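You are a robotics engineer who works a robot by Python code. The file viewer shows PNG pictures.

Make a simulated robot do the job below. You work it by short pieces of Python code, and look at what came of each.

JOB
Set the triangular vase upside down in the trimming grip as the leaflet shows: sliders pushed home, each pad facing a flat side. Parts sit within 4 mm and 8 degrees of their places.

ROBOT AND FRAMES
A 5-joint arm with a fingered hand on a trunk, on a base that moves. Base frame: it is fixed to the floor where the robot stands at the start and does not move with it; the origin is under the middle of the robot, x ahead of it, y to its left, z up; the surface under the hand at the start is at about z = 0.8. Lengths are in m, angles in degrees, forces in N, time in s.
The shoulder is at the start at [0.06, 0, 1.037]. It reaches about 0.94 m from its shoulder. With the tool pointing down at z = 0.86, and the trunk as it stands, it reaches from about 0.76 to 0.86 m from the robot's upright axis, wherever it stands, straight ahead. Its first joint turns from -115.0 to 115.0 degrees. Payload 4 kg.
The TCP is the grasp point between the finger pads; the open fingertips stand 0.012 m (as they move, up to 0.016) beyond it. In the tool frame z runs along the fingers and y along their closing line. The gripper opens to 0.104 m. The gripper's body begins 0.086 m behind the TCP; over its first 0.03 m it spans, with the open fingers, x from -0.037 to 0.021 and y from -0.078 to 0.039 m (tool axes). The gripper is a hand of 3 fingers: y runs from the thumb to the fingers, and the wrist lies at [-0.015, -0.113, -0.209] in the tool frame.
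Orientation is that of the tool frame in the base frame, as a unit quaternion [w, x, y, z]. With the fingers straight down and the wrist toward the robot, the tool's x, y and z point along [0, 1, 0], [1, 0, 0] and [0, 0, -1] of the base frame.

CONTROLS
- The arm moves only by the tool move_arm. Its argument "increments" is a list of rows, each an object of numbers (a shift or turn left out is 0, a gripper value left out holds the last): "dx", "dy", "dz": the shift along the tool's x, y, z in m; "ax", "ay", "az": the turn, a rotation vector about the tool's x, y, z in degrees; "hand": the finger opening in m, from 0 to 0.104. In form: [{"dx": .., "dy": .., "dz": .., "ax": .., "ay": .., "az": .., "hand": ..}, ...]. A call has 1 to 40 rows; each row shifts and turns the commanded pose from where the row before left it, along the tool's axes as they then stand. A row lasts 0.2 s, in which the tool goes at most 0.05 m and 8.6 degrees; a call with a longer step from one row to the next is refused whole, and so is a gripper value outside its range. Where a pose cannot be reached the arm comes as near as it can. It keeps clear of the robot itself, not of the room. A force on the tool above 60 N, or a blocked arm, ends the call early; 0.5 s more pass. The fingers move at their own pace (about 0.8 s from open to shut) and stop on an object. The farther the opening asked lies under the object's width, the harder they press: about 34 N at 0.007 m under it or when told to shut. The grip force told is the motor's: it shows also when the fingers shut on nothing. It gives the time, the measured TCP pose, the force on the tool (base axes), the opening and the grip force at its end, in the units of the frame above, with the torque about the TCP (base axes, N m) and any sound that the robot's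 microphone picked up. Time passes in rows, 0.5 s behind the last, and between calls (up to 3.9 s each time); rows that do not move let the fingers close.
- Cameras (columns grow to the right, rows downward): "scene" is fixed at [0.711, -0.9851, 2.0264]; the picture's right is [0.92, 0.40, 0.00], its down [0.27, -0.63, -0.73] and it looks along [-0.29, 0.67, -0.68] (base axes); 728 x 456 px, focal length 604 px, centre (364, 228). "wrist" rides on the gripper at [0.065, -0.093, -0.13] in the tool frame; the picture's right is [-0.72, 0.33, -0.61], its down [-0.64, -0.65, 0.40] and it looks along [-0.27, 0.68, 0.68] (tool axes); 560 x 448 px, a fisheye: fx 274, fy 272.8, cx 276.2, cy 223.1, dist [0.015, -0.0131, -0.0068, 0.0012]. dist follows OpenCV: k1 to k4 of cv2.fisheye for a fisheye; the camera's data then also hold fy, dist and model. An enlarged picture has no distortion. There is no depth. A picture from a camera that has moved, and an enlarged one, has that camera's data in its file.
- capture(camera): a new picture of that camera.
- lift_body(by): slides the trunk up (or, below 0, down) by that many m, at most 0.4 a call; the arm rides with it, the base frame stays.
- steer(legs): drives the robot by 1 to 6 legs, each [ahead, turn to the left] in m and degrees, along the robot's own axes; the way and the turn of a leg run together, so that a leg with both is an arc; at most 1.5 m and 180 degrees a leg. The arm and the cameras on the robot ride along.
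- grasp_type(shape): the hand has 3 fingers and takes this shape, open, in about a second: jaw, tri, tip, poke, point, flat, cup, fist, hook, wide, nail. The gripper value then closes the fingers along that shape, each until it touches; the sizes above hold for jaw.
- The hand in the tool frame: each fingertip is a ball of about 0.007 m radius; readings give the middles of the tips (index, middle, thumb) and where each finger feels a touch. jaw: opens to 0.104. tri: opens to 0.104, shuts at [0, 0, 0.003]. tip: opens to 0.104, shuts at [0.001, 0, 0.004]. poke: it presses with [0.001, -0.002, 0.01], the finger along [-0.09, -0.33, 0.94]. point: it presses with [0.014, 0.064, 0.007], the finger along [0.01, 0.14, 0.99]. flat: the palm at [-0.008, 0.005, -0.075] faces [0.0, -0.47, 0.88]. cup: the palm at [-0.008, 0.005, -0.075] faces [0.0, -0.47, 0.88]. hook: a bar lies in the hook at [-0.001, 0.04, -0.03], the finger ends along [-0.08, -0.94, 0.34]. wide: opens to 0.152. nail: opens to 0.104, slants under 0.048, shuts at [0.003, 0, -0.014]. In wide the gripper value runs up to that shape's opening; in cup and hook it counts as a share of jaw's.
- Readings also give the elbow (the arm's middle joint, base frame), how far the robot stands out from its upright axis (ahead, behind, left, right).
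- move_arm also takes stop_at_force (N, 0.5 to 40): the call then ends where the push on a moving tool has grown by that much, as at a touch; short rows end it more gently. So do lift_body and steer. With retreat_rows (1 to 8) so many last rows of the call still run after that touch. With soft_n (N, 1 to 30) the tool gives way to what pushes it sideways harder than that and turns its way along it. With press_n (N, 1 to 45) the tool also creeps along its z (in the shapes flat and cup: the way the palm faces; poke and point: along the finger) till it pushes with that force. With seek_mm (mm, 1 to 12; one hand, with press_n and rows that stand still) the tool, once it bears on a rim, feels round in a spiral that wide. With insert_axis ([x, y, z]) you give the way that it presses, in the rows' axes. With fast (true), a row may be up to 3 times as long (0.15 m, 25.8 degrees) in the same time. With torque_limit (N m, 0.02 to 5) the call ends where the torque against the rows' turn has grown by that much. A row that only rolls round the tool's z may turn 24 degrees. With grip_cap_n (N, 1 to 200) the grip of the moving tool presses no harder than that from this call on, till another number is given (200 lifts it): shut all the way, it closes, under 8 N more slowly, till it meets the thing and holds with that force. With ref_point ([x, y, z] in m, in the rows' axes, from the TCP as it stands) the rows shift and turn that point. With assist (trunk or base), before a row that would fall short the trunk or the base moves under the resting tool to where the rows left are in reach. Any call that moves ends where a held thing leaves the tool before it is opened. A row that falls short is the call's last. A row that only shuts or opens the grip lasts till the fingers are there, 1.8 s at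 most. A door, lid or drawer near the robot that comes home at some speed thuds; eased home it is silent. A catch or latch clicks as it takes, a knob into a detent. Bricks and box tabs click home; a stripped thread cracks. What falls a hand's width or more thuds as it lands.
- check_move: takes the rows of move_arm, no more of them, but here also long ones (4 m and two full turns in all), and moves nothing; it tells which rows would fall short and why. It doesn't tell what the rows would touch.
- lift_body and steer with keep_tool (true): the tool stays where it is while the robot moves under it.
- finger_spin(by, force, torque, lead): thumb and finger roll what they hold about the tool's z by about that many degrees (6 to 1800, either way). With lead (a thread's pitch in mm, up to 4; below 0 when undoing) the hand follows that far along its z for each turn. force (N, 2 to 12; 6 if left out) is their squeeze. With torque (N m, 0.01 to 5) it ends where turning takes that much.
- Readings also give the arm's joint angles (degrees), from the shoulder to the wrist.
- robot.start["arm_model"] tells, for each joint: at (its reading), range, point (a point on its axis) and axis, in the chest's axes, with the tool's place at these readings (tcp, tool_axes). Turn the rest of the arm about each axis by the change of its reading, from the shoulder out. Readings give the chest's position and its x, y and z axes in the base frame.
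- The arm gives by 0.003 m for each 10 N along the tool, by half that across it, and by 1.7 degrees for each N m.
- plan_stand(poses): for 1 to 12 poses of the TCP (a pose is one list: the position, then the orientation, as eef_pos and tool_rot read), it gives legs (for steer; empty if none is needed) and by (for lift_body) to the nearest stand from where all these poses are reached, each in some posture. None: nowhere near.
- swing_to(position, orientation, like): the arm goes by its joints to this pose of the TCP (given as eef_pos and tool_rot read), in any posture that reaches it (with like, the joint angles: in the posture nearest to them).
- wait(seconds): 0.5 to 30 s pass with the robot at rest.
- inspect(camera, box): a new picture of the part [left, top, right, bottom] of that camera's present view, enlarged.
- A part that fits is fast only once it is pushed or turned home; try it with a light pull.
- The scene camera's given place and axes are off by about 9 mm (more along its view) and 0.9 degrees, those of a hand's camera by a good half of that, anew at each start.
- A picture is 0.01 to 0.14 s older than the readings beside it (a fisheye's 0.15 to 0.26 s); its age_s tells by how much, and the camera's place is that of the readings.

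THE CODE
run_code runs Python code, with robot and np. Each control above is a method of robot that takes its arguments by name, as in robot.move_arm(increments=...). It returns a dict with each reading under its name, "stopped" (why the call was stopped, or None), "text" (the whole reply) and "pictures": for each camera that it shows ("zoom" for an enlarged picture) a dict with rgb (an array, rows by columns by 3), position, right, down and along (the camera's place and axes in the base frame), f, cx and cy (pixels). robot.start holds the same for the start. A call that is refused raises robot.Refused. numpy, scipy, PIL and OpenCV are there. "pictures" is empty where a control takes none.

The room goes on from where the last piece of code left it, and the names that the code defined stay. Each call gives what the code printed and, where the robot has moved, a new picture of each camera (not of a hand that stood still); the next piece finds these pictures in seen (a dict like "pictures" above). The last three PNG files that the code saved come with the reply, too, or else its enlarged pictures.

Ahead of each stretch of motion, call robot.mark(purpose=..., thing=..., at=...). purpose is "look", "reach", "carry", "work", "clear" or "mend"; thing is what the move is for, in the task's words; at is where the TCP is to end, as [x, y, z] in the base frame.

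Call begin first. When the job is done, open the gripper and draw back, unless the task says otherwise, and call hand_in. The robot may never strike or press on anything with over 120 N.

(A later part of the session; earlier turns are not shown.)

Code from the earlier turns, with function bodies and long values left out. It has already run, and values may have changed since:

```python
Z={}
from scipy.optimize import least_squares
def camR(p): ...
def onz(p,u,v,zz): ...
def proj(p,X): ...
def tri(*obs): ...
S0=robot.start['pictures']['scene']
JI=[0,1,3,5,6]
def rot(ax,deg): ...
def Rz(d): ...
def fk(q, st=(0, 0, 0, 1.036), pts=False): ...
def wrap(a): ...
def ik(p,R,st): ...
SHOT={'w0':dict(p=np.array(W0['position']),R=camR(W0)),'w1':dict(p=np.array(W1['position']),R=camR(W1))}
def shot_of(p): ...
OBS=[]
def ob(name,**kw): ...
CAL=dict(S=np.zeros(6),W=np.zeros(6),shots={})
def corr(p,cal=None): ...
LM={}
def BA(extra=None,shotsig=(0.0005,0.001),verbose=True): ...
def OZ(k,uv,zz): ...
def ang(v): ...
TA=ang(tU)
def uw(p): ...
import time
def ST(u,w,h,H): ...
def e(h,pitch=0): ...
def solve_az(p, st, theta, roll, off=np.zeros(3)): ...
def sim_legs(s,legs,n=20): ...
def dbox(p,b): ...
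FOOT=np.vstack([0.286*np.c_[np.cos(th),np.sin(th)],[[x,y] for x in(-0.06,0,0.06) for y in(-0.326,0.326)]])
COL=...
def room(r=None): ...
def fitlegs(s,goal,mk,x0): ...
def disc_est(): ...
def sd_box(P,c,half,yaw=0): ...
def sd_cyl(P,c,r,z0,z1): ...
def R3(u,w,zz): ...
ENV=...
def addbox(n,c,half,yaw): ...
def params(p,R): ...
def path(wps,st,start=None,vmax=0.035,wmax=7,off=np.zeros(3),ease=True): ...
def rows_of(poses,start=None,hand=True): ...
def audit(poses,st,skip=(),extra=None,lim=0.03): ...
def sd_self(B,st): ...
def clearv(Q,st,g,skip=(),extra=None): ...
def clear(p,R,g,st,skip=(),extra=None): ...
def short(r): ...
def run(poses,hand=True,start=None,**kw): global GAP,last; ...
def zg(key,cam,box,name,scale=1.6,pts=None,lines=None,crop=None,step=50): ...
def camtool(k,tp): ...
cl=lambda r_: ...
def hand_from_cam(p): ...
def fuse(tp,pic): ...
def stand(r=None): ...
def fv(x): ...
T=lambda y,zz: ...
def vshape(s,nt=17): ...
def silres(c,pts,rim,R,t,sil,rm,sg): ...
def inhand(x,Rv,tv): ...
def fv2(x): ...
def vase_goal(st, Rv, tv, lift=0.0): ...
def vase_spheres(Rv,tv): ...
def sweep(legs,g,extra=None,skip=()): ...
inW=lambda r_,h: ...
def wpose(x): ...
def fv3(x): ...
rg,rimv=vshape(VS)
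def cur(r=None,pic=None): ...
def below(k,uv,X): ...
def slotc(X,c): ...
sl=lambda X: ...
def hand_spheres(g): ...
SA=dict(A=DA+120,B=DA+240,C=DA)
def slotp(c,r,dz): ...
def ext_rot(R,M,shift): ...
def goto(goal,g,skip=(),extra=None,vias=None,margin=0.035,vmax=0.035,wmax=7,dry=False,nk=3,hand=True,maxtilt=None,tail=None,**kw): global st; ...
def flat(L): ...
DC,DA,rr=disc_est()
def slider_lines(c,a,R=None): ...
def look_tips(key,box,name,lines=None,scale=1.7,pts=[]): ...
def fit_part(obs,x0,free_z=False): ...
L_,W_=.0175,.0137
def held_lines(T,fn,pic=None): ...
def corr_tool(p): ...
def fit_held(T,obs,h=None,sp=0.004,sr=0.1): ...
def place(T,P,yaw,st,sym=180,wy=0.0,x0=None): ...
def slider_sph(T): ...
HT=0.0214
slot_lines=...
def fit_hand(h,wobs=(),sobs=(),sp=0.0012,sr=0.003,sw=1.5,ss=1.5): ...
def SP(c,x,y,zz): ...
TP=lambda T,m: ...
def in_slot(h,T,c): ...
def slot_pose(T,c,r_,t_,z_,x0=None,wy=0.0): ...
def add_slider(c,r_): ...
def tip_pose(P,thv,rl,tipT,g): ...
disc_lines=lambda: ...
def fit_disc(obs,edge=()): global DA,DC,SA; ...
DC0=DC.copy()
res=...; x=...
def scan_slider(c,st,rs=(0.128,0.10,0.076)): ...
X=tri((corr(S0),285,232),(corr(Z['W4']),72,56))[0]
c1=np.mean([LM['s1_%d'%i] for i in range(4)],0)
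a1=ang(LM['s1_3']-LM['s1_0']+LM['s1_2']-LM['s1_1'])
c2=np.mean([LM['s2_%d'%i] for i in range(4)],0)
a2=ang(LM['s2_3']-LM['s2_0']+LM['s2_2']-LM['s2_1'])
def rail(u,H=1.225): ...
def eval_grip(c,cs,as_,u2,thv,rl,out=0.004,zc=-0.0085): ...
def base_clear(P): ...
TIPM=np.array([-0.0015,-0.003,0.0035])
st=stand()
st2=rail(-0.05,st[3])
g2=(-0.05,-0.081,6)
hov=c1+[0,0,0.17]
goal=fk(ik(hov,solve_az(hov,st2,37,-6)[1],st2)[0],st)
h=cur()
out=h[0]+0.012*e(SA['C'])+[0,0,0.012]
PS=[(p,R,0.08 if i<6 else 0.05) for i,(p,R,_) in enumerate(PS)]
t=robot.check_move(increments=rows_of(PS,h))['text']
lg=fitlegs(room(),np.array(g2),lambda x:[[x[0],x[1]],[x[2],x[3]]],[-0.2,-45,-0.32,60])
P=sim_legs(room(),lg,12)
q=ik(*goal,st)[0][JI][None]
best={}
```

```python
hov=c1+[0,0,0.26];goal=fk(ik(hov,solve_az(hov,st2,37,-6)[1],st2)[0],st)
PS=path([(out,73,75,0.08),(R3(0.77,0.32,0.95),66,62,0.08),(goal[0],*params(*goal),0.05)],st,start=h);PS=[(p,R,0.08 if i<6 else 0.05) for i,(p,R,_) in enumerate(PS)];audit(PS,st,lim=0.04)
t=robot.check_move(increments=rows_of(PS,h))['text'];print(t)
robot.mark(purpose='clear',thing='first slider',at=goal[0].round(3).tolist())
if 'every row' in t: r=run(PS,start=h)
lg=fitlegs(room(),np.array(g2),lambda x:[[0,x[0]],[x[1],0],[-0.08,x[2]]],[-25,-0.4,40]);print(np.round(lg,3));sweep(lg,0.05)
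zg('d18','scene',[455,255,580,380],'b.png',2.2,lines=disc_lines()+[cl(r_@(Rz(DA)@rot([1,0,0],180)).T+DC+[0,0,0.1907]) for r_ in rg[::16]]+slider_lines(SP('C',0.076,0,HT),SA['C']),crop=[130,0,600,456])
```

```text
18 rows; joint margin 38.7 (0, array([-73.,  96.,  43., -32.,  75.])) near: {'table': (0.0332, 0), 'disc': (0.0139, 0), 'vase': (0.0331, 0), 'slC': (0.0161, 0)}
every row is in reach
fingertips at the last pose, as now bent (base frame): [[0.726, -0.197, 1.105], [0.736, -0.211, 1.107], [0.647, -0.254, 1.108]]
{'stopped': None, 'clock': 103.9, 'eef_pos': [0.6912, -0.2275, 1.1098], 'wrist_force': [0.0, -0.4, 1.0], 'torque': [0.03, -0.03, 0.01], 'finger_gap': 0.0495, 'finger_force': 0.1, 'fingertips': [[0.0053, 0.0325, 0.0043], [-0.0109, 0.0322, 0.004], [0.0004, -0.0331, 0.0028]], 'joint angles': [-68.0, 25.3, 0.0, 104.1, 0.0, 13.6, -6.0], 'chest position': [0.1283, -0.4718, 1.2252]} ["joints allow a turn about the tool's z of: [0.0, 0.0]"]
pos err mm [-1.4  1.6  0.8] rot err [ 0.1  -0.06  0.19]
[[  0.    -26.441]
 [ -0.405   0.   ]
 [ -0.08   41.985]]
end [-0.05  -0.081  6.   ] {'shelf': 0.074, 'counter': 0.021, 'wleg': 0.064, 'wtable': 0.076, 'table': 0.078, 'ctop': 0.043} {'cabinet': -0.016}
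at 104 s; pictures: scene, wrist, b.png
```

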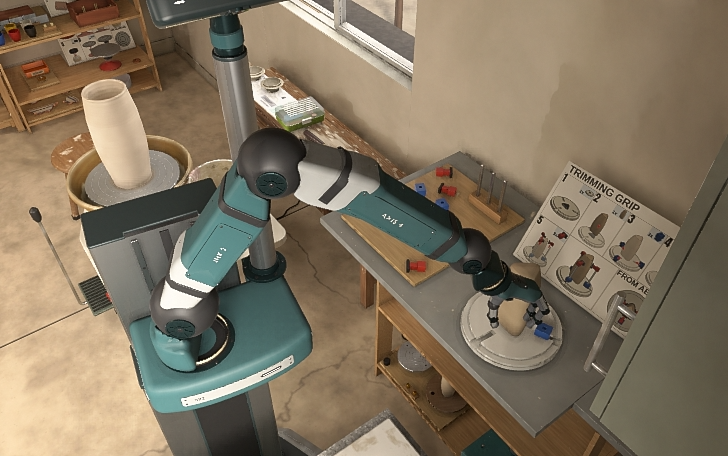

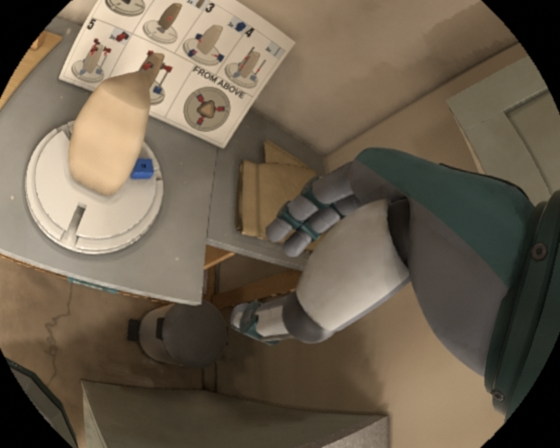

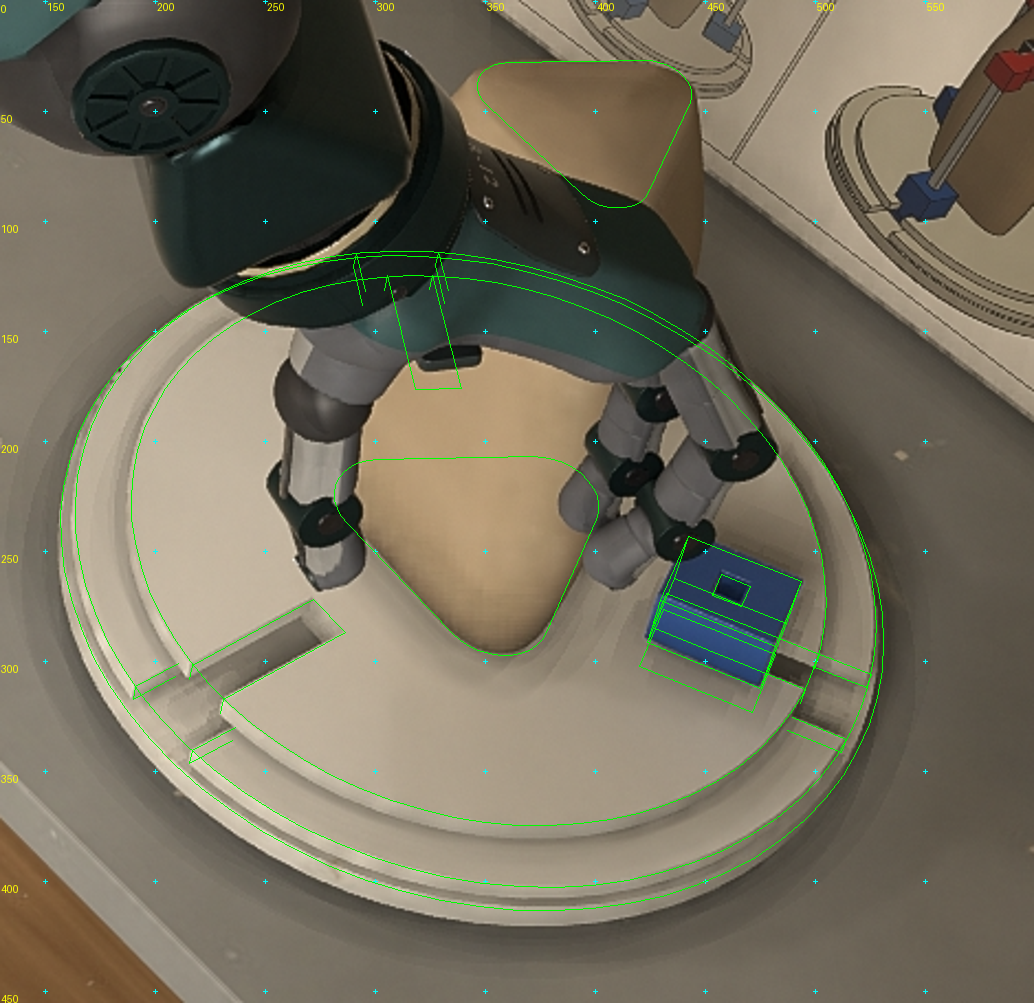

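```python
X=tri((corr(S0),592,410),(corr(seen['wrist']),447,100));print('cabinet corner',X,uw(X[0]))
lg=fitlegs(room(),np.array(g2),lambda x:[[-0.13,x[0]],[x[1],0],[-0.08,x[2]]],[-35,-0.3,48]);print(np.round(lg,3));sweep(lg,0.05)
```

```text
cabinet corner (array([ 0.8333, -0.2634,  1.1799]), [0.1194, 0.1194]) [0.851 0.2  ]
[[ -0.13  -30.873]
 [ -0.279   0.   ]
 [ -0.08   46.417]]
end [-0.05  -0.081  6.   ] {'shelf': 0.075, 'counter': 0.021, 'wleg': 0.064, 'wtable': 0.076, 'table': 0.076, 'ctop': 0.086} {'cabinet': 0.072}
at 104 s; pictures: none, as the robot has not moved
```

```python
X=tri((corr(Z['W0']),465,68),(corr(Z['W1']),388,119),(corr(Z['W2']),297,140),(corr(seen['wrist']),447,100));print('cabinet corner',X,uw(X[0]))
X2=tri((corr(Z['W3']),384,385),(corr(S0),592,410));print('front corner',X2,uw(X2[0]))
ok=uw(X[0])[0]>0.85 and (X2[1][0]>0.03 or uw(X2[0])[0]>0.85)
if ok:
    robot.mark(purpose='reach',thing='second slider',at=hov.round(3).tolist())
    r=robot.steer(legs=np.round(lg,3).tolist());last=r;short(r);print(room())
```

```text
cabinet corner (array([ 1.0385, -0.1164,  1.2545]), [0.0034, 0.0045, 0.0048, 0.0038]) [0.952 0.431]
front corner (array([ 0.8363, -0.4542,  1.25  ]), [0.0016, 0.0016]) [0.951 0.038]
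{'stopped': None, 'clock': 109.7, 'eef_pos': [0.3875, 0.3454, 1.1082], 'wrist_force': [-0.4, -0.2, -0.1], 'torque': [0.0, -0.01, -0.01], 'finger_gap': 0.0495, 'finger_force': 0.1, 'fingertips': [[0.0053, 0.0325, 0.0043], [-0.0109, 0.0322, 0.004], [0.0004, -0.0331, 0.0028]], 'joint angles': [-68.0, 25.3, 0.0, 104.0, 0.0, 13.6, -6.0], 'chest position': [-0.0848, -0.0444, 1.225]} []
(np.float64(-0.049), np.float64(-0.081), np.float64(6.4159373151666585))
at 110 s; pictures: scene, wrist
```

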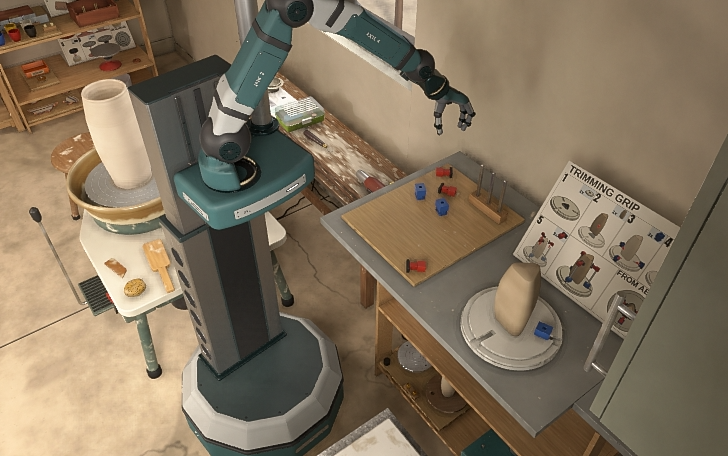

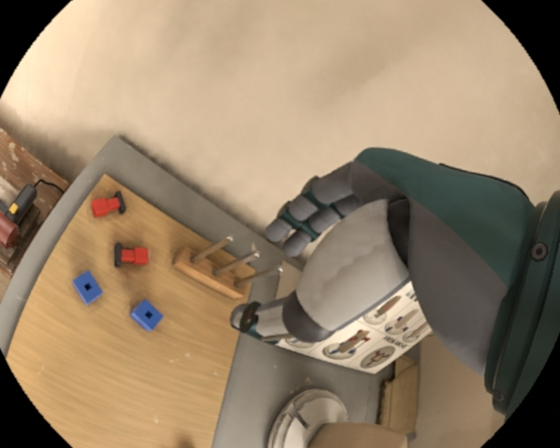

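```python
ENV['cabinet']=lambda P:sd_box(P,R3(1.36,-0.56,1.74),[0.45,1,0.5],TA)
Z['W19']=seen['wrist']
zg('d19','scene',[455,285,571,375],'a.png',1.8,lines=slot_lines('A')+slot_lines('B')+slot_lines('C'),crop=[80,0,660,456])
zg('p19','wrist',[85,185,160,275],'b.png',1.8)
zg('s19','wrist',[65,262,172,340],'c.png',1.8,lines=slider_lines(c1,a1)+slider_lines(c2,a2))
```

```text
at 110 s; pictures: a.png, b.png, c.png
```

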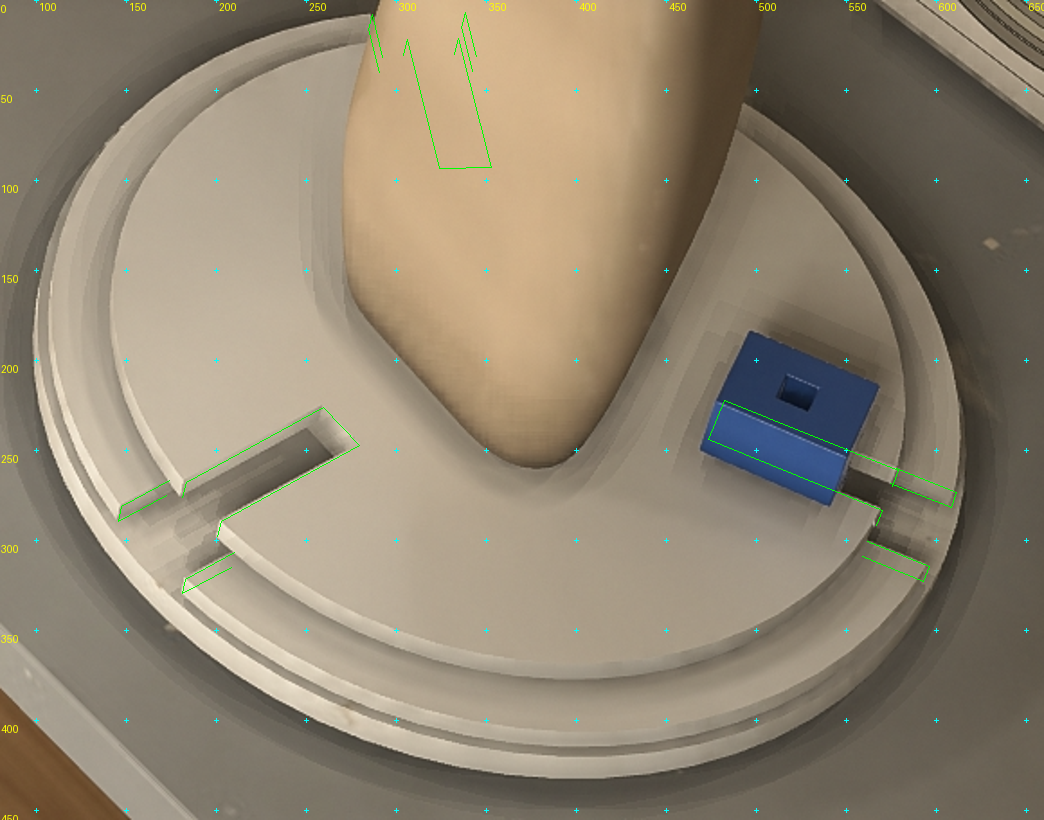

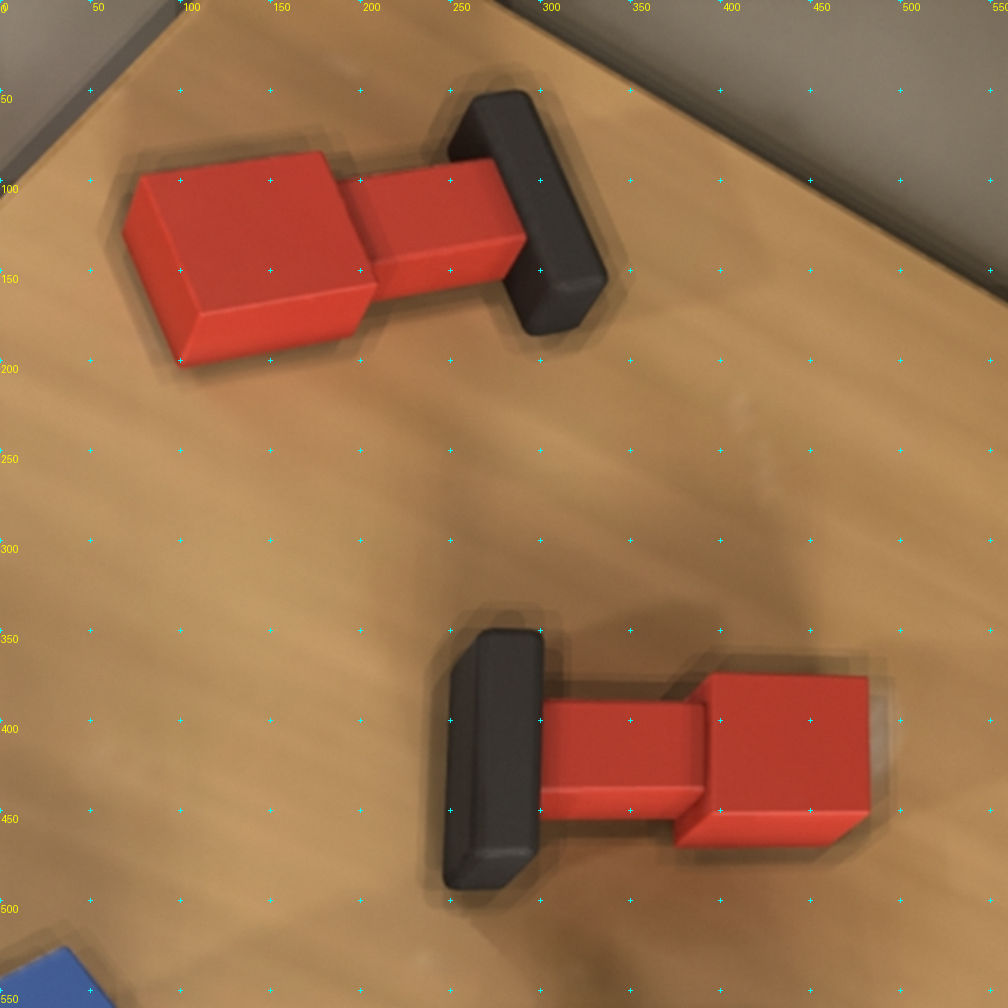

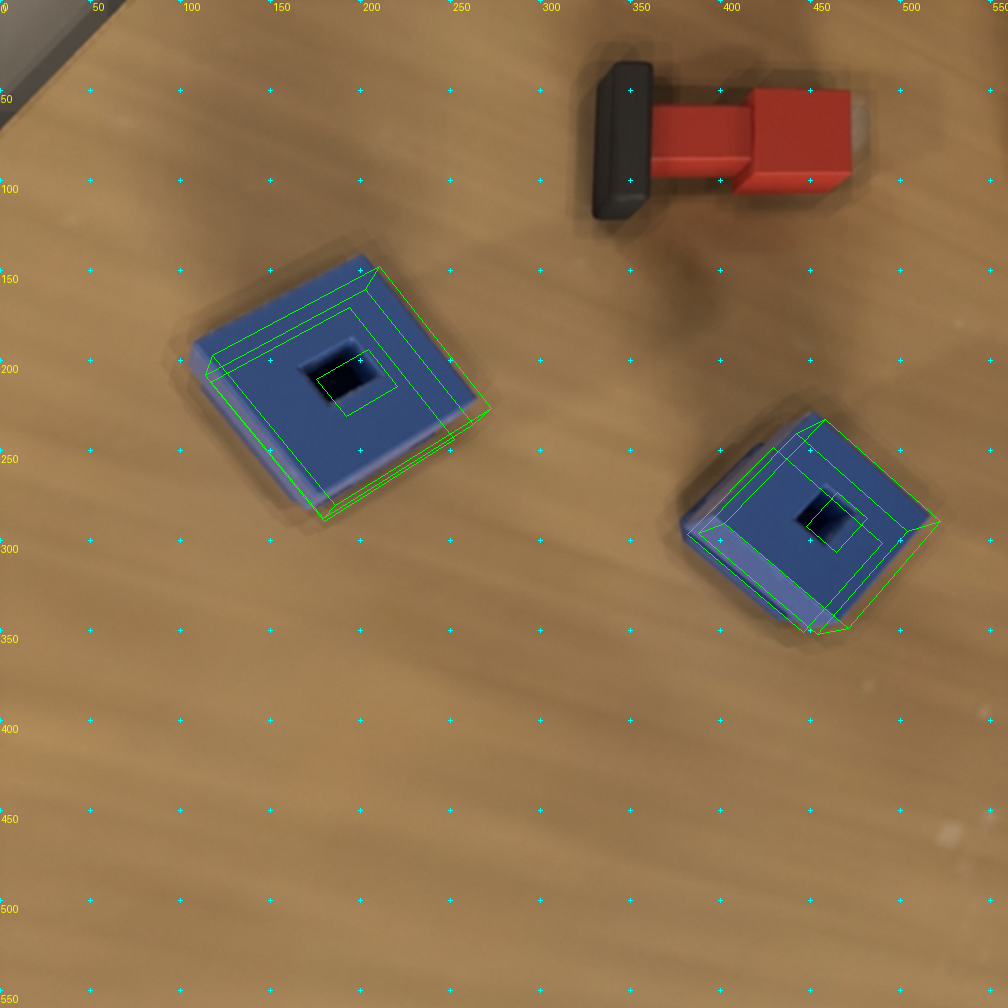

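```python
for i,uv in enumerate([(108,189),(200,141),(265,221),(173,277)]): ob('s2_%d'%i,s19=uv)
ob('s1_1',s19=(452,228));ob('s1_2',s19=(514,285));ob('s1h',s19=(458,286))
ob('q3bp',p19=(78,98),parts_w4=(428,51),p_w12=(107,205),sl_s1=(356,36));ob('q3fp',p19=(178,84),parts_w4=(464,101),p_w12=(158,152),sl_s1=(409,37));ob('q3fm',p19=(209,157),parts_w4=(437,134),p_w12=(196,153));ob('q3bm',p19=(112,174),parts_w4=(399,85),p_w12=(147,206))
ob('q2fp',p19=(395,374),parts_w4=(379,305),p_w12=(379,98),sl_s1=(463,184));ob('q2bp',p19=(482,376),parts_w4=(405,363),p_w12=(435,48),sl_s1=(518,195));ob('q2bm',p19=(483,450),parts_w4=(363,387),p_w12=(467,63));ob('q2fm',p19=(392,450),parts_w4=(337,323),p_w12=(410,115))
def shots_used(): return {shot_of(Z[o[1]]) for o in OBS}
_keep=shots_used()
for k in list(SHOT):
    if k not in _keep: SHOT[k+'x']=SHOT.pop(k) if False else None;del SHOT[k+'x']
t0=time.time();BA(flat,shotsig=(0.001,0.0025));print(time.time()-t0,{k:(v*1000).round(1) for k,v in CAL['shots'].items() if k in _keep})
for n in LM:
    if n[0]=='q' or n[:3] in('rod','s1h'): print(n,LM[n])
print(disc_est()[:2],DC0)
fit_disc([('d19','B',(.0583,-.0073,0),(258,225)),('d19','B',(.0583,.0073,0),(280,247)),('d19','B',(.1052,-.0073,0),(181,267)),('d19','B',(.1052,.0073,0),(202,289)),('d19','B',(.1212,-.0135,-.007),(146,281)),('d19','B',(.1212,.0135,-.007),(182,321)),('d19','C',(.1052,-.0073,0),(567,283)),('d19','C',(.1052,.0073,0),(576,260)),('d19','C',(.1212,-.0135,-.007),(594,314)),('d19','A',(.1212,.0135,-.007),(286,8))])
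x,res=fit_part([('d19',(-L_,W_,0),(497,184)),('d19',(L_,W_,0),(568,213)),('d19',(-L_,-W_,0),(478,223)),('d19',(L_,-W_,0),(550,253)),('d19',(-L_,-W_,-.021),(469,249)),('d19',(L_,-W_,-.021),(540,280))],np.r_[SP('C',0.076,0,HT+0.0005),SA['C']]);print(slotc(np.r_[x[:2],DC[2]],'C'),x[3]-SA['C'],res)
```

```text
res ('q2bp', 'sl_s1', (518, 195)) [-0.2  2.1]
  res (array([ 0.0001, -0.059 ,  0.0027]), 'tipsB', (220, 365)) [ 0.4 -2.4]
S [ 0.0007  0.0015 -0.0072 -0.0098  0.0052 -0.0003] W [ 0.0008  0.0049  0.0055  0.0032  0.0063 -0.0048] cost 57.20463617002009
15.234039545059204 {'w0': array([-0.4, -0.9, -0.3,  0.3, -0.7, -0. ]), 'w1': array([-0. , -0.6,  0.5, -1.4,  0.1, -2.5]), 'w2': array([-0.2,  0.1,  0.4, -0.3,  0.1, -0. ]), 'w3': array([ 0.3,  0.5,  0.8, -0.5,  0.4, -2.1]), 'w4': array([-0.4, -0.4, -0.3,  1.5, -0.2,  0.9]), 'w6': array([ 0.2,  0.7, -0.4, -0.3,  0.8,  0.3]), 'w9': array([-0.2,  0.6, -0.6, -0.9,  0.1,  0.4]), 'w10': array([ 0. , -0.4, -0.4,  2.7, -1.3,  5. ]), 'w23': array([ 0.9,  0.8,  0.7, -0.1,  1.9, -1.8])}
rod1 [0.4791 0.4223 0.958 ]
rod2 [0.5179 0.4001 0.9579]
rod3 [0.5565 0.3775 0.958 ]
s1h [0.3934 0.3413 0.8491]
q2bm [0.408  0.4227 0.8317]
q2bp [0.4084 0.4437 0.8322]
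q2fm [0.3861 0.4236 0.8317]
q2fp [0.387  0.4441 0.8318]
q3bm [0.3253 0.4958 0.8314]
q3bp [0.3181 0.5157 0.8317]
q3fm [0.3452 0.5031 0.8312]
q3fp [0.3383 0.523  0.8315]
(array([0.702 , 0.0002, 0.8305]), np.float64(-5.292392208101759)) [ 0.7019 -0.0003  0.831 ]
disc moved mm [-0.5 -0.2] turned -0.01 res [ 0.2  0.7 -2.1 -0.1  1.1 -0.  -0.4 -0.4 -0.3 -0.2 -0.5  0.1  1.  -0.4  0.6  0.5  0.4  0.3 -0.7 -0.6]
[76.2  1.2  0. ] -1.7653322747216063 [-0.2 -1.  -0.1  0.   0.  -0.2 -0.2  0.6  0.3  0.4  0.2  0.1]
at 110 s; pictures: none, as the robot has not moved
```

```python
_cnt=[100]
def shot_of(p,reg=False):
    if np.linalg.norm(p['position']-S0['position'])<1e-6: return 'S'
    for k,s_ in SHOT.items():
        if np.linalg.norm(p['position']-s_['p'])<1e-6: return k
    if not reg: return 'new'
    _cnt[0]+=1;k='w%d'%_cnt[0];SHOT[k]=dict(p=np.array(p['position']),R=camR(p));return k
def ob(name,**kw):
    for k,uv in kw.items(): shot_of(Z[k],True);OBS.append((name,k,uv))
CAL['shots']={k:v for k,v in CAL['shots'].items() if k in SHOT}
DC[2]=0.8307
c1=np.mean([LM['s1_%d'%i] for i in range(4)],0);a1=ang(LM['s1_3']-LM['s1_0']+LM['s1_2']-LM['s1_1'])
c2=np.mean([LM['s2_%d'%i] for i in range(4)],0);a2=ang(LM['s2_3']-LM['s2_0']+LM['s2_2']-LM['s2_1']);print(c1,a1,c2,a2)
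addbox('s1',c1-[0,0,0.0175],[0.0175,0.0137,0.0175],a1);addbox('s2',c2-[0,0,0.0175],[0.0175,0.0137,0.0175],a2)
st=stand();thv,rl=37,-6
Pg=c1+0.003*e(a1+180)+[0,0,-0.009];az,Rg=solve_az(Pg,st,thv,rl,TIPM);pg=Pg-Rg@TIPM;print('skew',wrap(ang(Rg[:,1])-(a1+90)))
h=cur();GAP=0.05;PS=path([(pg+[0,0,0.03],thv,rl,0.05)],st,start=h);audit(PS,st)
r=run(PS,hand=False,start=h)
look_tips('g1',[185,205,345,385],'a.png',slider_lines(c1,a1))
zg('g1s','scene',[415,160,485,225],'b.png',1.3,lines=slider_lines(c1,a1),pts=np.array(last['fingertips'])@cur()[1].T+cur()[0])
```

```text
[0.3935 0.3413 0.8491] -48.41053404195113 [0.3101 0.3824 0.8489] -58.45674098881225
skew 6.783983802452667
9 rows; joint margin 41.0 (3, array([-68.,  36., 106.,   1.,  -6.])) near: {'s1': (0.0195, 8)}
{'stopped': None, 'clock': 111.8, 'eef_pos': [0.3936, 0.3457, 0.8746], 'wrist_force': [-0.4, -0.4, 0.8], 'torque': [-0.01, -0.03, -0.04], 'finger_gap': 0.0495, 'finger_force': 0.1, 'fingertips': [[0.0053, 0.0325, 0.0043], [-0.0109, 0.0322, 0.004], [0.0004, -0.0331, 0.0028]], 'joint angles': [-67.9, 54.7, 0.0, 100.6, 0.0, -12.4, -6.1], 'chest position': [-0.0843, -0.0445, 1.225]} ["joints allow a turn about the tool's z of: [0.0, 0.0]"]
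pos err mm [ 2.7 -0.9  1.3] rot err [ 0.01 -0.05  0.01]
at 112 s; pictures: scene, wrist, a.png, b.png
```

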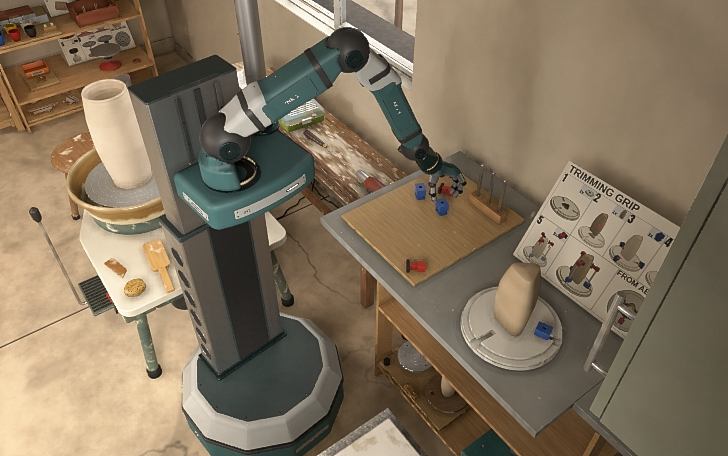

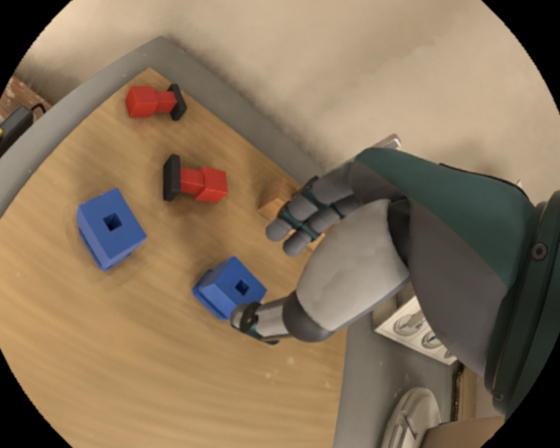

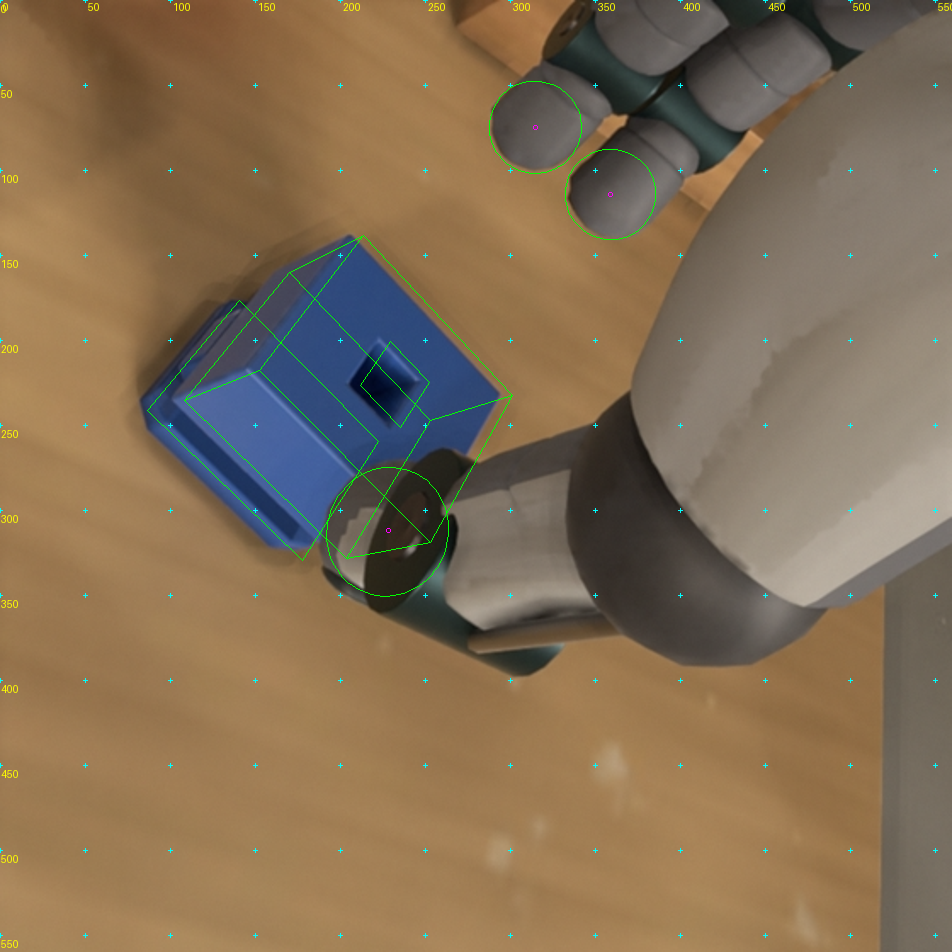

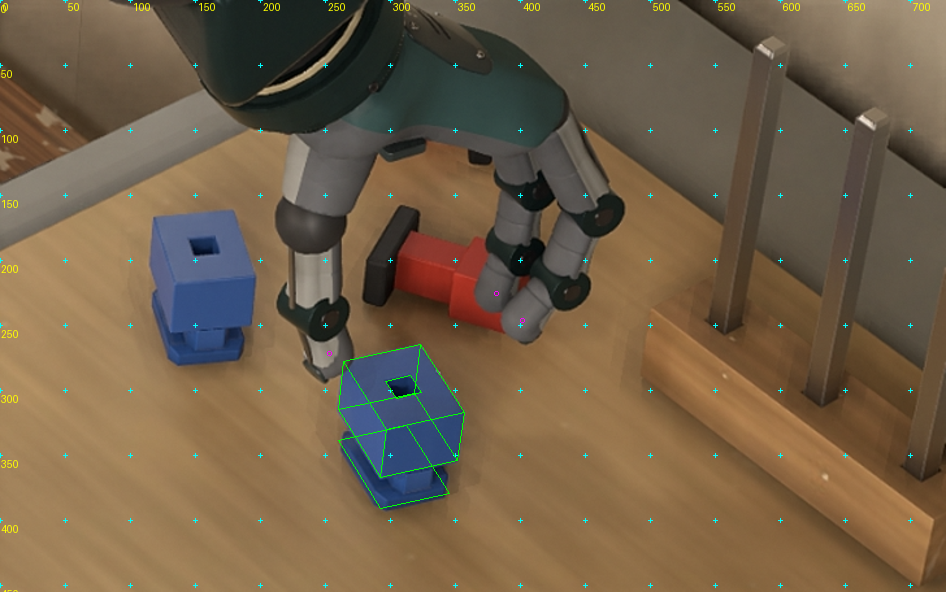

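```python
def PP(c,a,m): return c+Rz(a)@np.array(m)
h=cur();ht=fit_hand(h,[('g1',PP(c1,a1,(-L_,W_,0)),(206,138)),('g1',PP(c1,a1,(L_,W_,0)),(294,233)),('g1',PP(c1,a1,(-L_,-W_,0)),(145,217)),('g1',c1,(226,226))])
PS=path([(pg,thv,rl,0.05)],st,start=ht,vmax=0.012);audit(PS,st)
r=run(PS,hand=False,start=ht)
look_tips('g1',[215,205,335,345],'a.png',slider_lines(c1,a1),1.4)
```

```text
hand corr mm [0.4 0.3 0.5] deg [ 0.   -0.02  0.  ] res [ 1.  0.  1. -0. -0.  0. -1. -0.]
5 rows; joint margin 44.1 (4, array([-68.,  59.,  99., -15.,  -6.])) near: {'board': (0.0173, 4), 's1': (0.0079, 2)}
{'stopped': None, 'clock': 113.2, 'eef_pos': [0.3892, 0.3464, 0.8419], 'wrist_force': [0.3, 0.6, 0.0], 'torque': [-0.02, 0.0, 0.02], 'finger_gap': 0.0495, 'finger_force': 0.1, 'fingertips': [[0.0053, 0.0325, 0.0043], [-0.0109, 0.0322, 0.004], [0.0004, -0.0331, 0.0028]], 'joint angles': [-68.1, 59.2, 0.0, 98.8, 0.0, -15.0, -5.9], 'chest position': [-0.0844, -0.0446, 1.225]} ["joints allow a turn about the tool's z of: [0.0, 0.0]"]
pos err mm [-1.4 -1.2 -1.2] rot err [ 0.12 -0.04  0.06]
at 113 s; pictures: scene, wrist, a.png
```

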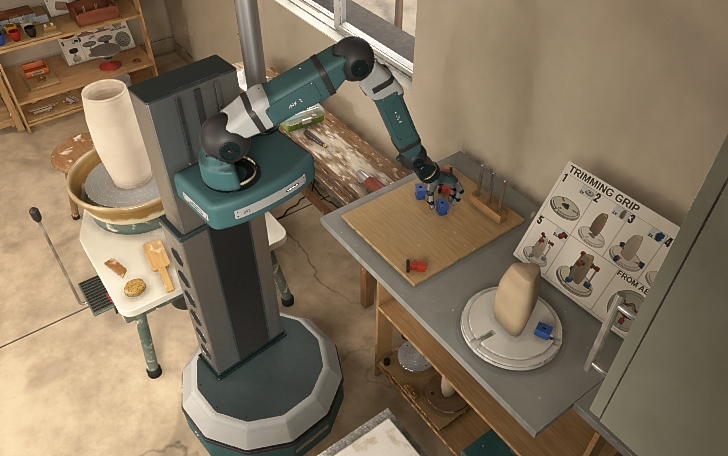

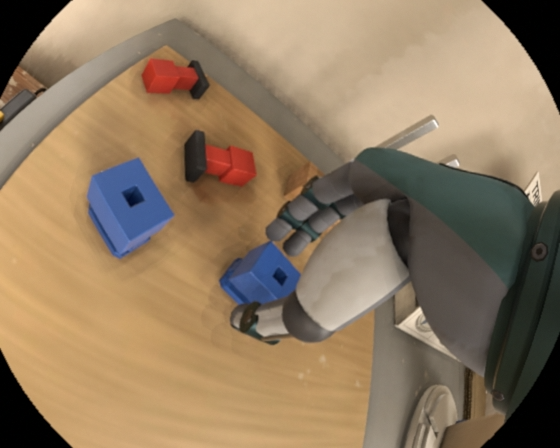

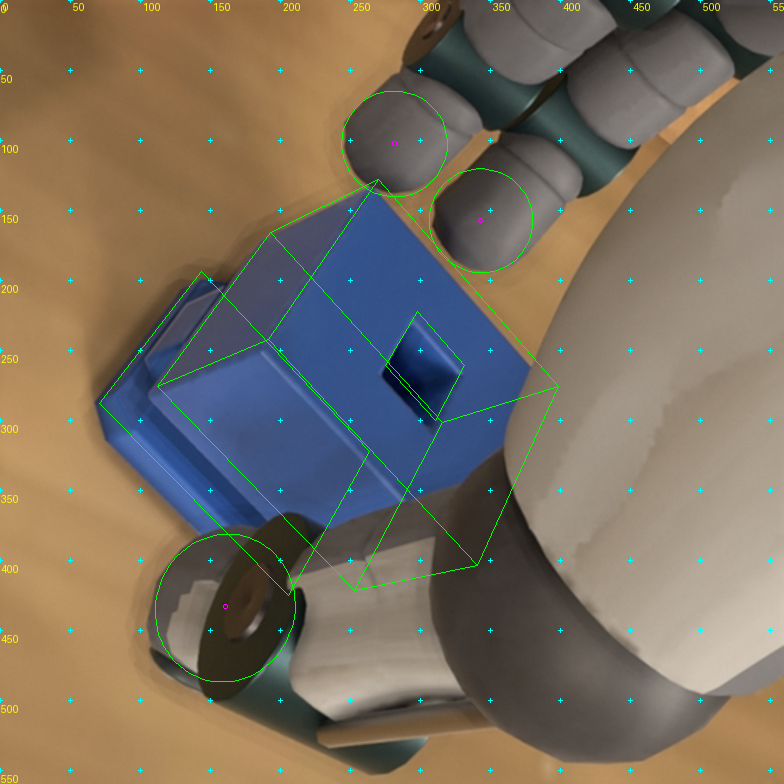

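```python
h=cur();T0=((c1-h[0])@h[1],h[1].T@Rz(a1))
r=robot.move_arm(increments=[dict(hand=0.0)],grip_cap_n=7.5);last=r;short(r);GAP=0
robot.mark(purpose='carry',thing='second slider',at=SP('A',0.14,0,0.03).round(3).tolist())
PS=[(h[0]+[0,0,d],h[1],0) for d in(0.003,0.012,0.03,0.05,0.062)]
r=run(PS,hand=False,start=h,grip_cap_n=12);del ENV['s1']
h=cur();look_tips('g1',[212,215,322,335],'a.png',held_lines(T0,slider_lines),1.7)
zg('g1s','scene',[420,165,475,205],'b.png',1.3,lines=slider_lines(h[0]+h[1]@T0[0],0,h[1]@T0[1]))
```

```text
{'stopped': None, 'clock': 115.3, 'eef_pos': [0.3876, 0.3468, 0.8428], 'wrist_force': [0.6, -1.0, 1.9], 'torque': [0.02, 0.0, -0.01], 'finger_gap': 0.0209, 'finger_force': 7.1, 'fingertips': [[0.0058, 0.0157, 0.0036], [-0.0109, 0.0161, 0.0043], [-0.0009, -0.0236, 0.0029]], 'joint angles': [-68.1, 59.1, 0.0, 98.9, 0.0, -15.2, -5.8], 'chest position': [-0.0845, -0.0448, 1.2251]} ['mean force: [0.02, 0.1, 0.44]', 'touch: [[0.0074, 0.012, 0.0043], [-0.0112, 0.0111, 0.0041], [-0.0007, -0.0165, 0.0029]]', "joints allow a turn about the tool's z of: [0.0, 0.0]"]
{'stopped': None, 'clock': 116.7, 'eef_pos': [0.387, 0.3459, 0.9033], 'wrist_force': [-0.4, -0.7, -0.1], 'torque': [-0.02, -0.03, 0.02], 'finger_gap': 0.0196, 'finger_force': 11.7, 'fingertips': [[0.0058, 0.0157, 0.0036], [-0.0109, 0.0161, 0.0043], [-0.0001, -0.0218, 0.003]], 'joint angles': [-68.2, 50.1, 0.0, 103.2, 0.0, -10.5, -5.8], 'chest position': [-0.0845, -0.0447, 1.225]} ['touch: [[0.007, 0.0109, 0.0039], [-0.0113, 0.0111, 0.0041], [0.0005, -0.0171, 0.0032]]', "joints allow a turn about the tool's z of: [0.0, 0.0]"]
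pos err mm [-2.1 -0.1 -0.3] rot err [ 0.    0.12 -0.03]
at 117 s; pictures: scene, wrist, a.png, b.png
```

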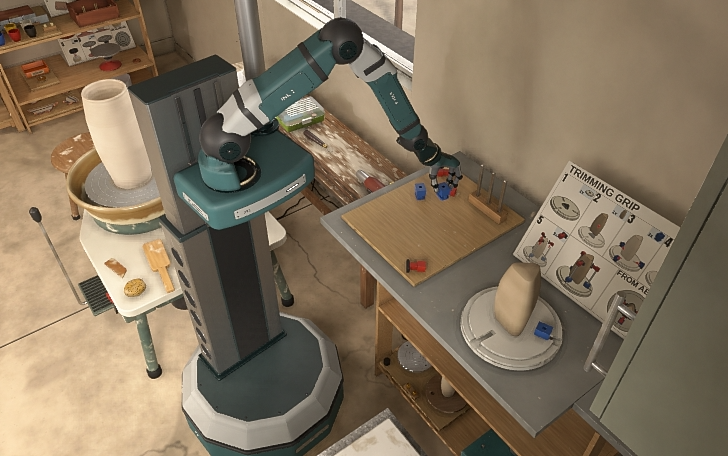

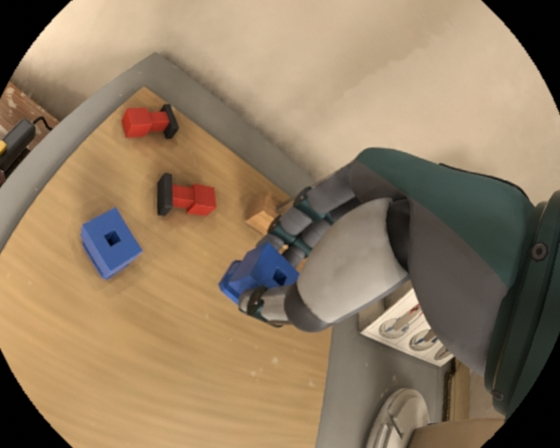

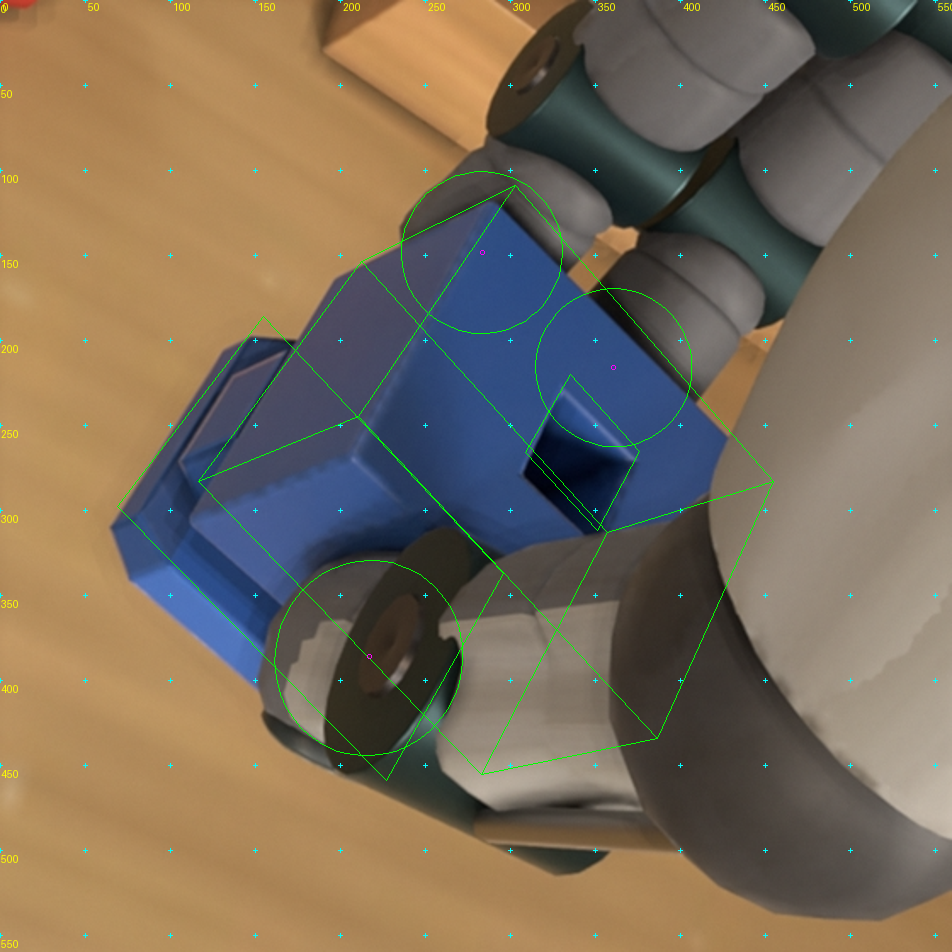

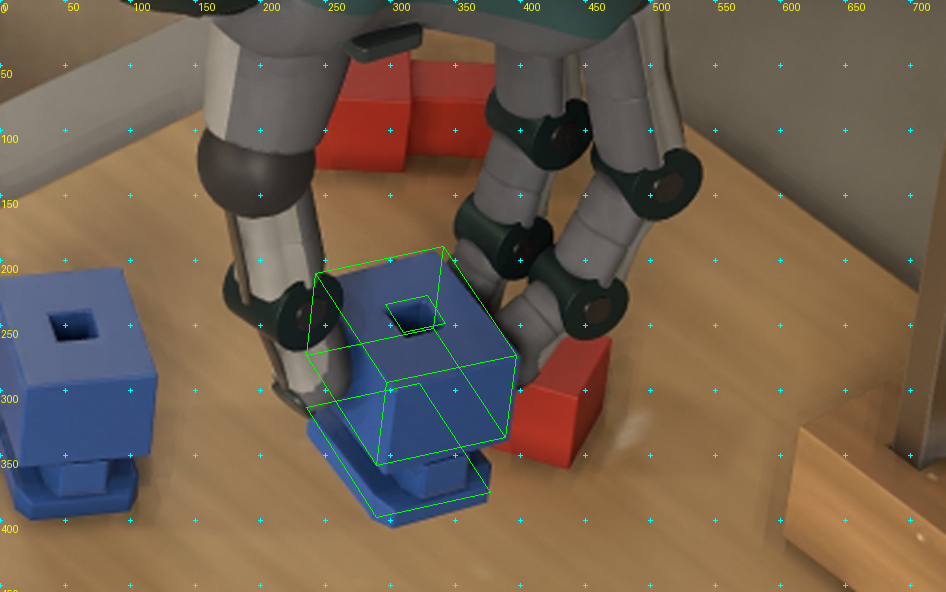

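```python
H_=.0045
T1=fit_held(T0,[('g1',(-L_,W_,0),(289,118)),('g1',(-L_,-W_,0),(207,269)),('g1',(-L_,W_,-.021),(197,164)),('g1',(-L_,-W_,-.021),(112,307)),('g1',(-H_,H_,0),(330,228)),('g1',(H_,H_,0),(375,271)),('g1',(-H_,-H_,0),(306,278)),
 ('g1s',(-L_,W_,0),(335,192)),('g1s',(L_,W_,0),(396,272)),('g1s',(L_,-W_,0),(303,299)),('g1s',(L_,-W_,-.021),(296,361)),('g1s',(L_,W_,-.021),(389,335)),('g1s',(0,0,0),(318,245))],h)
Rw=h[1]@T1[1];print('yaw',ang(Rw[:,0])-TA,'tilt',np.degrees(Rw[:2,2]))
HT=0.0218
for d in(0.12,0.14,0.16,0.18,0.2):
    st2=ST(*sim_legs(room(),[[d,0]])[-1],st[3]);o=[]
    for r_ in(0.128,0.076):
        p_,R_,x,ye,tl=place(T1,SP('A',r_,0,HT),SA['A'],st2,x0=(37,-6));o.append((round(ye,1),{k:round(v*1000) for k,v in clear(p_,R_,0.026,st2)[0].items() if v<0.03}))
    print(d,x.round(1),o)
```

```text
shift mm [-0.1 -1.5 -0.1] turn deg [ 0.3 -0.2 -4.7] sd [0.29 0.47 0.66 0.43 0.5  0.36] res [ 0. -0.  0. -0.  2. -0.  0.  0. -1. -0. -2. -1. -0.  1. -2. -1.  3.  0. -0. -1. -2.  1.  1.  1.  0. -1.] scene off [-0.7  0.8  0.3]
yaw -12.991744210779988 tilt [0.3658 0.5871]
0.12 [37.7 -5.5] [(np.float64(0.2), {'disc': 12}), (np.float64(-4.7), {'disc': 4, 'vase': 11})]
0.14 [37.7 -5.5] [(np.float64(1.6), {'disc': 12}), (np.float64(-3.4), {'disc': 4, 'vase': 11})]
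0.16 [37.7 -5.5] [(np.float64(3.1), {'disc': 12}), (np.float64(-2.1), {'disc': 4, 'vase': 12})]
0.18 [37.7 -5.5] [(np.float64(4.7), {'disc': 13}), (np.float64(-0.6), {'disc': 4, 'vase': 12})]
0.2 [37.7 -5.5] [(np.float64(6.3), {'disc': 13}), (np.float64(0.9), {'disc': 4, 'vase': 11})]
at 117 s; pictures: none, as the robot has not moved
```

```python
sweep([[0.17,0]],0.026,slider_sph(T1))
r=robot.steer(legs=[[0.17,0]]);last=r;print(room());st=stand();x0=(37.7,-5.5)
p_,R_,x,ye,tl=place(T1,SP('A',0.145,0,HT+0.014),SA['A'],st,x0=x0);h=cur()
PS=path([((h[0]+p_)/2+[0,0,0.02],37.5,-5.5,0.026),(p_,x[0],x[1],0.026)],st,start=h,vmax=0.03);audit(PS,st,extra=slider_sph(T1),lim=0.04)
r=run(PS,hand=False,start=h);h=cur();in_slot(h,T1,'A')
look_tips('g1',[205,215,385,395],'a.png',held_lines(T1,slider_lines)+slot_lines('A'),1.8)
zg('g1s','scene',[465,250,535,310],'b.png',1.4,lines=slider_lines(h[0]+h[1]@T1[0],0,h[1]@T1[1])+slot_lines('A'))
```

```text
end [ 0.121 -0.062  6.393] {'shelf': 0.039, 'counter': 0.253, 'wleg': 0.066, 'wtable': 0.077, 'table': 0.117, 'ctop': 0.326} {'table': 0.075, 'board': 0.06, 'leaf': 0.078, 'rod1': 0.049, 'rod2': 0.044, 'rod3': 0.039, 's2': 0.06, 'p2': 0.072}
(np.float64(0.119), np.float64(-0.062), np.float64(6.492750947096486))
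8 rows; joint margin 40.7 (3, array([-60.,  49., 106., -13.,  -5.])) near: {'table': (0.0306, 7), 'disc': (0.0117, 7)}
{'stopped': None, 'clock': 121.0, 'eef_pos': [0.6256, 0.1393, 0.8588], 'wrist_force': [0.8, 0.0, -1.1], 'torque': [-0.02, 0.0, -0.01], 'finger_gap': 0.0205, 'finger_force': 12.0, 'fingertips': [[0.0068, 0.0162, 0.0035], [-0.0109, 0.0161, 0.0043], [0.0008, -0.0219, 0.0021]], 'joint angles': [-52.2, 55.6, 0.0, 103.8, 0.0, -17.0, -5.5], 'chest position': [0.0682, -0.115, 1.2248]} ['touch: [[0.0067, 0.0124, 0.0044], [-0.0094, 0.0109, 0.0041], [-0.0004, -0.0174, 0.0028]]', "joints allow a turn about the tool's z of: [0.0, 0.0]"]
pos err mm [ 1.1 -2.  -1.1] rot err [-0.01  0.12 -0.05]
slider top centre (r,t,z) mm [142.7  -0.1  34.7] yaw 5.4 tilt [-0.  -0.1]
at 121 s; pictures: scene, wrist, a.png, b.png
```

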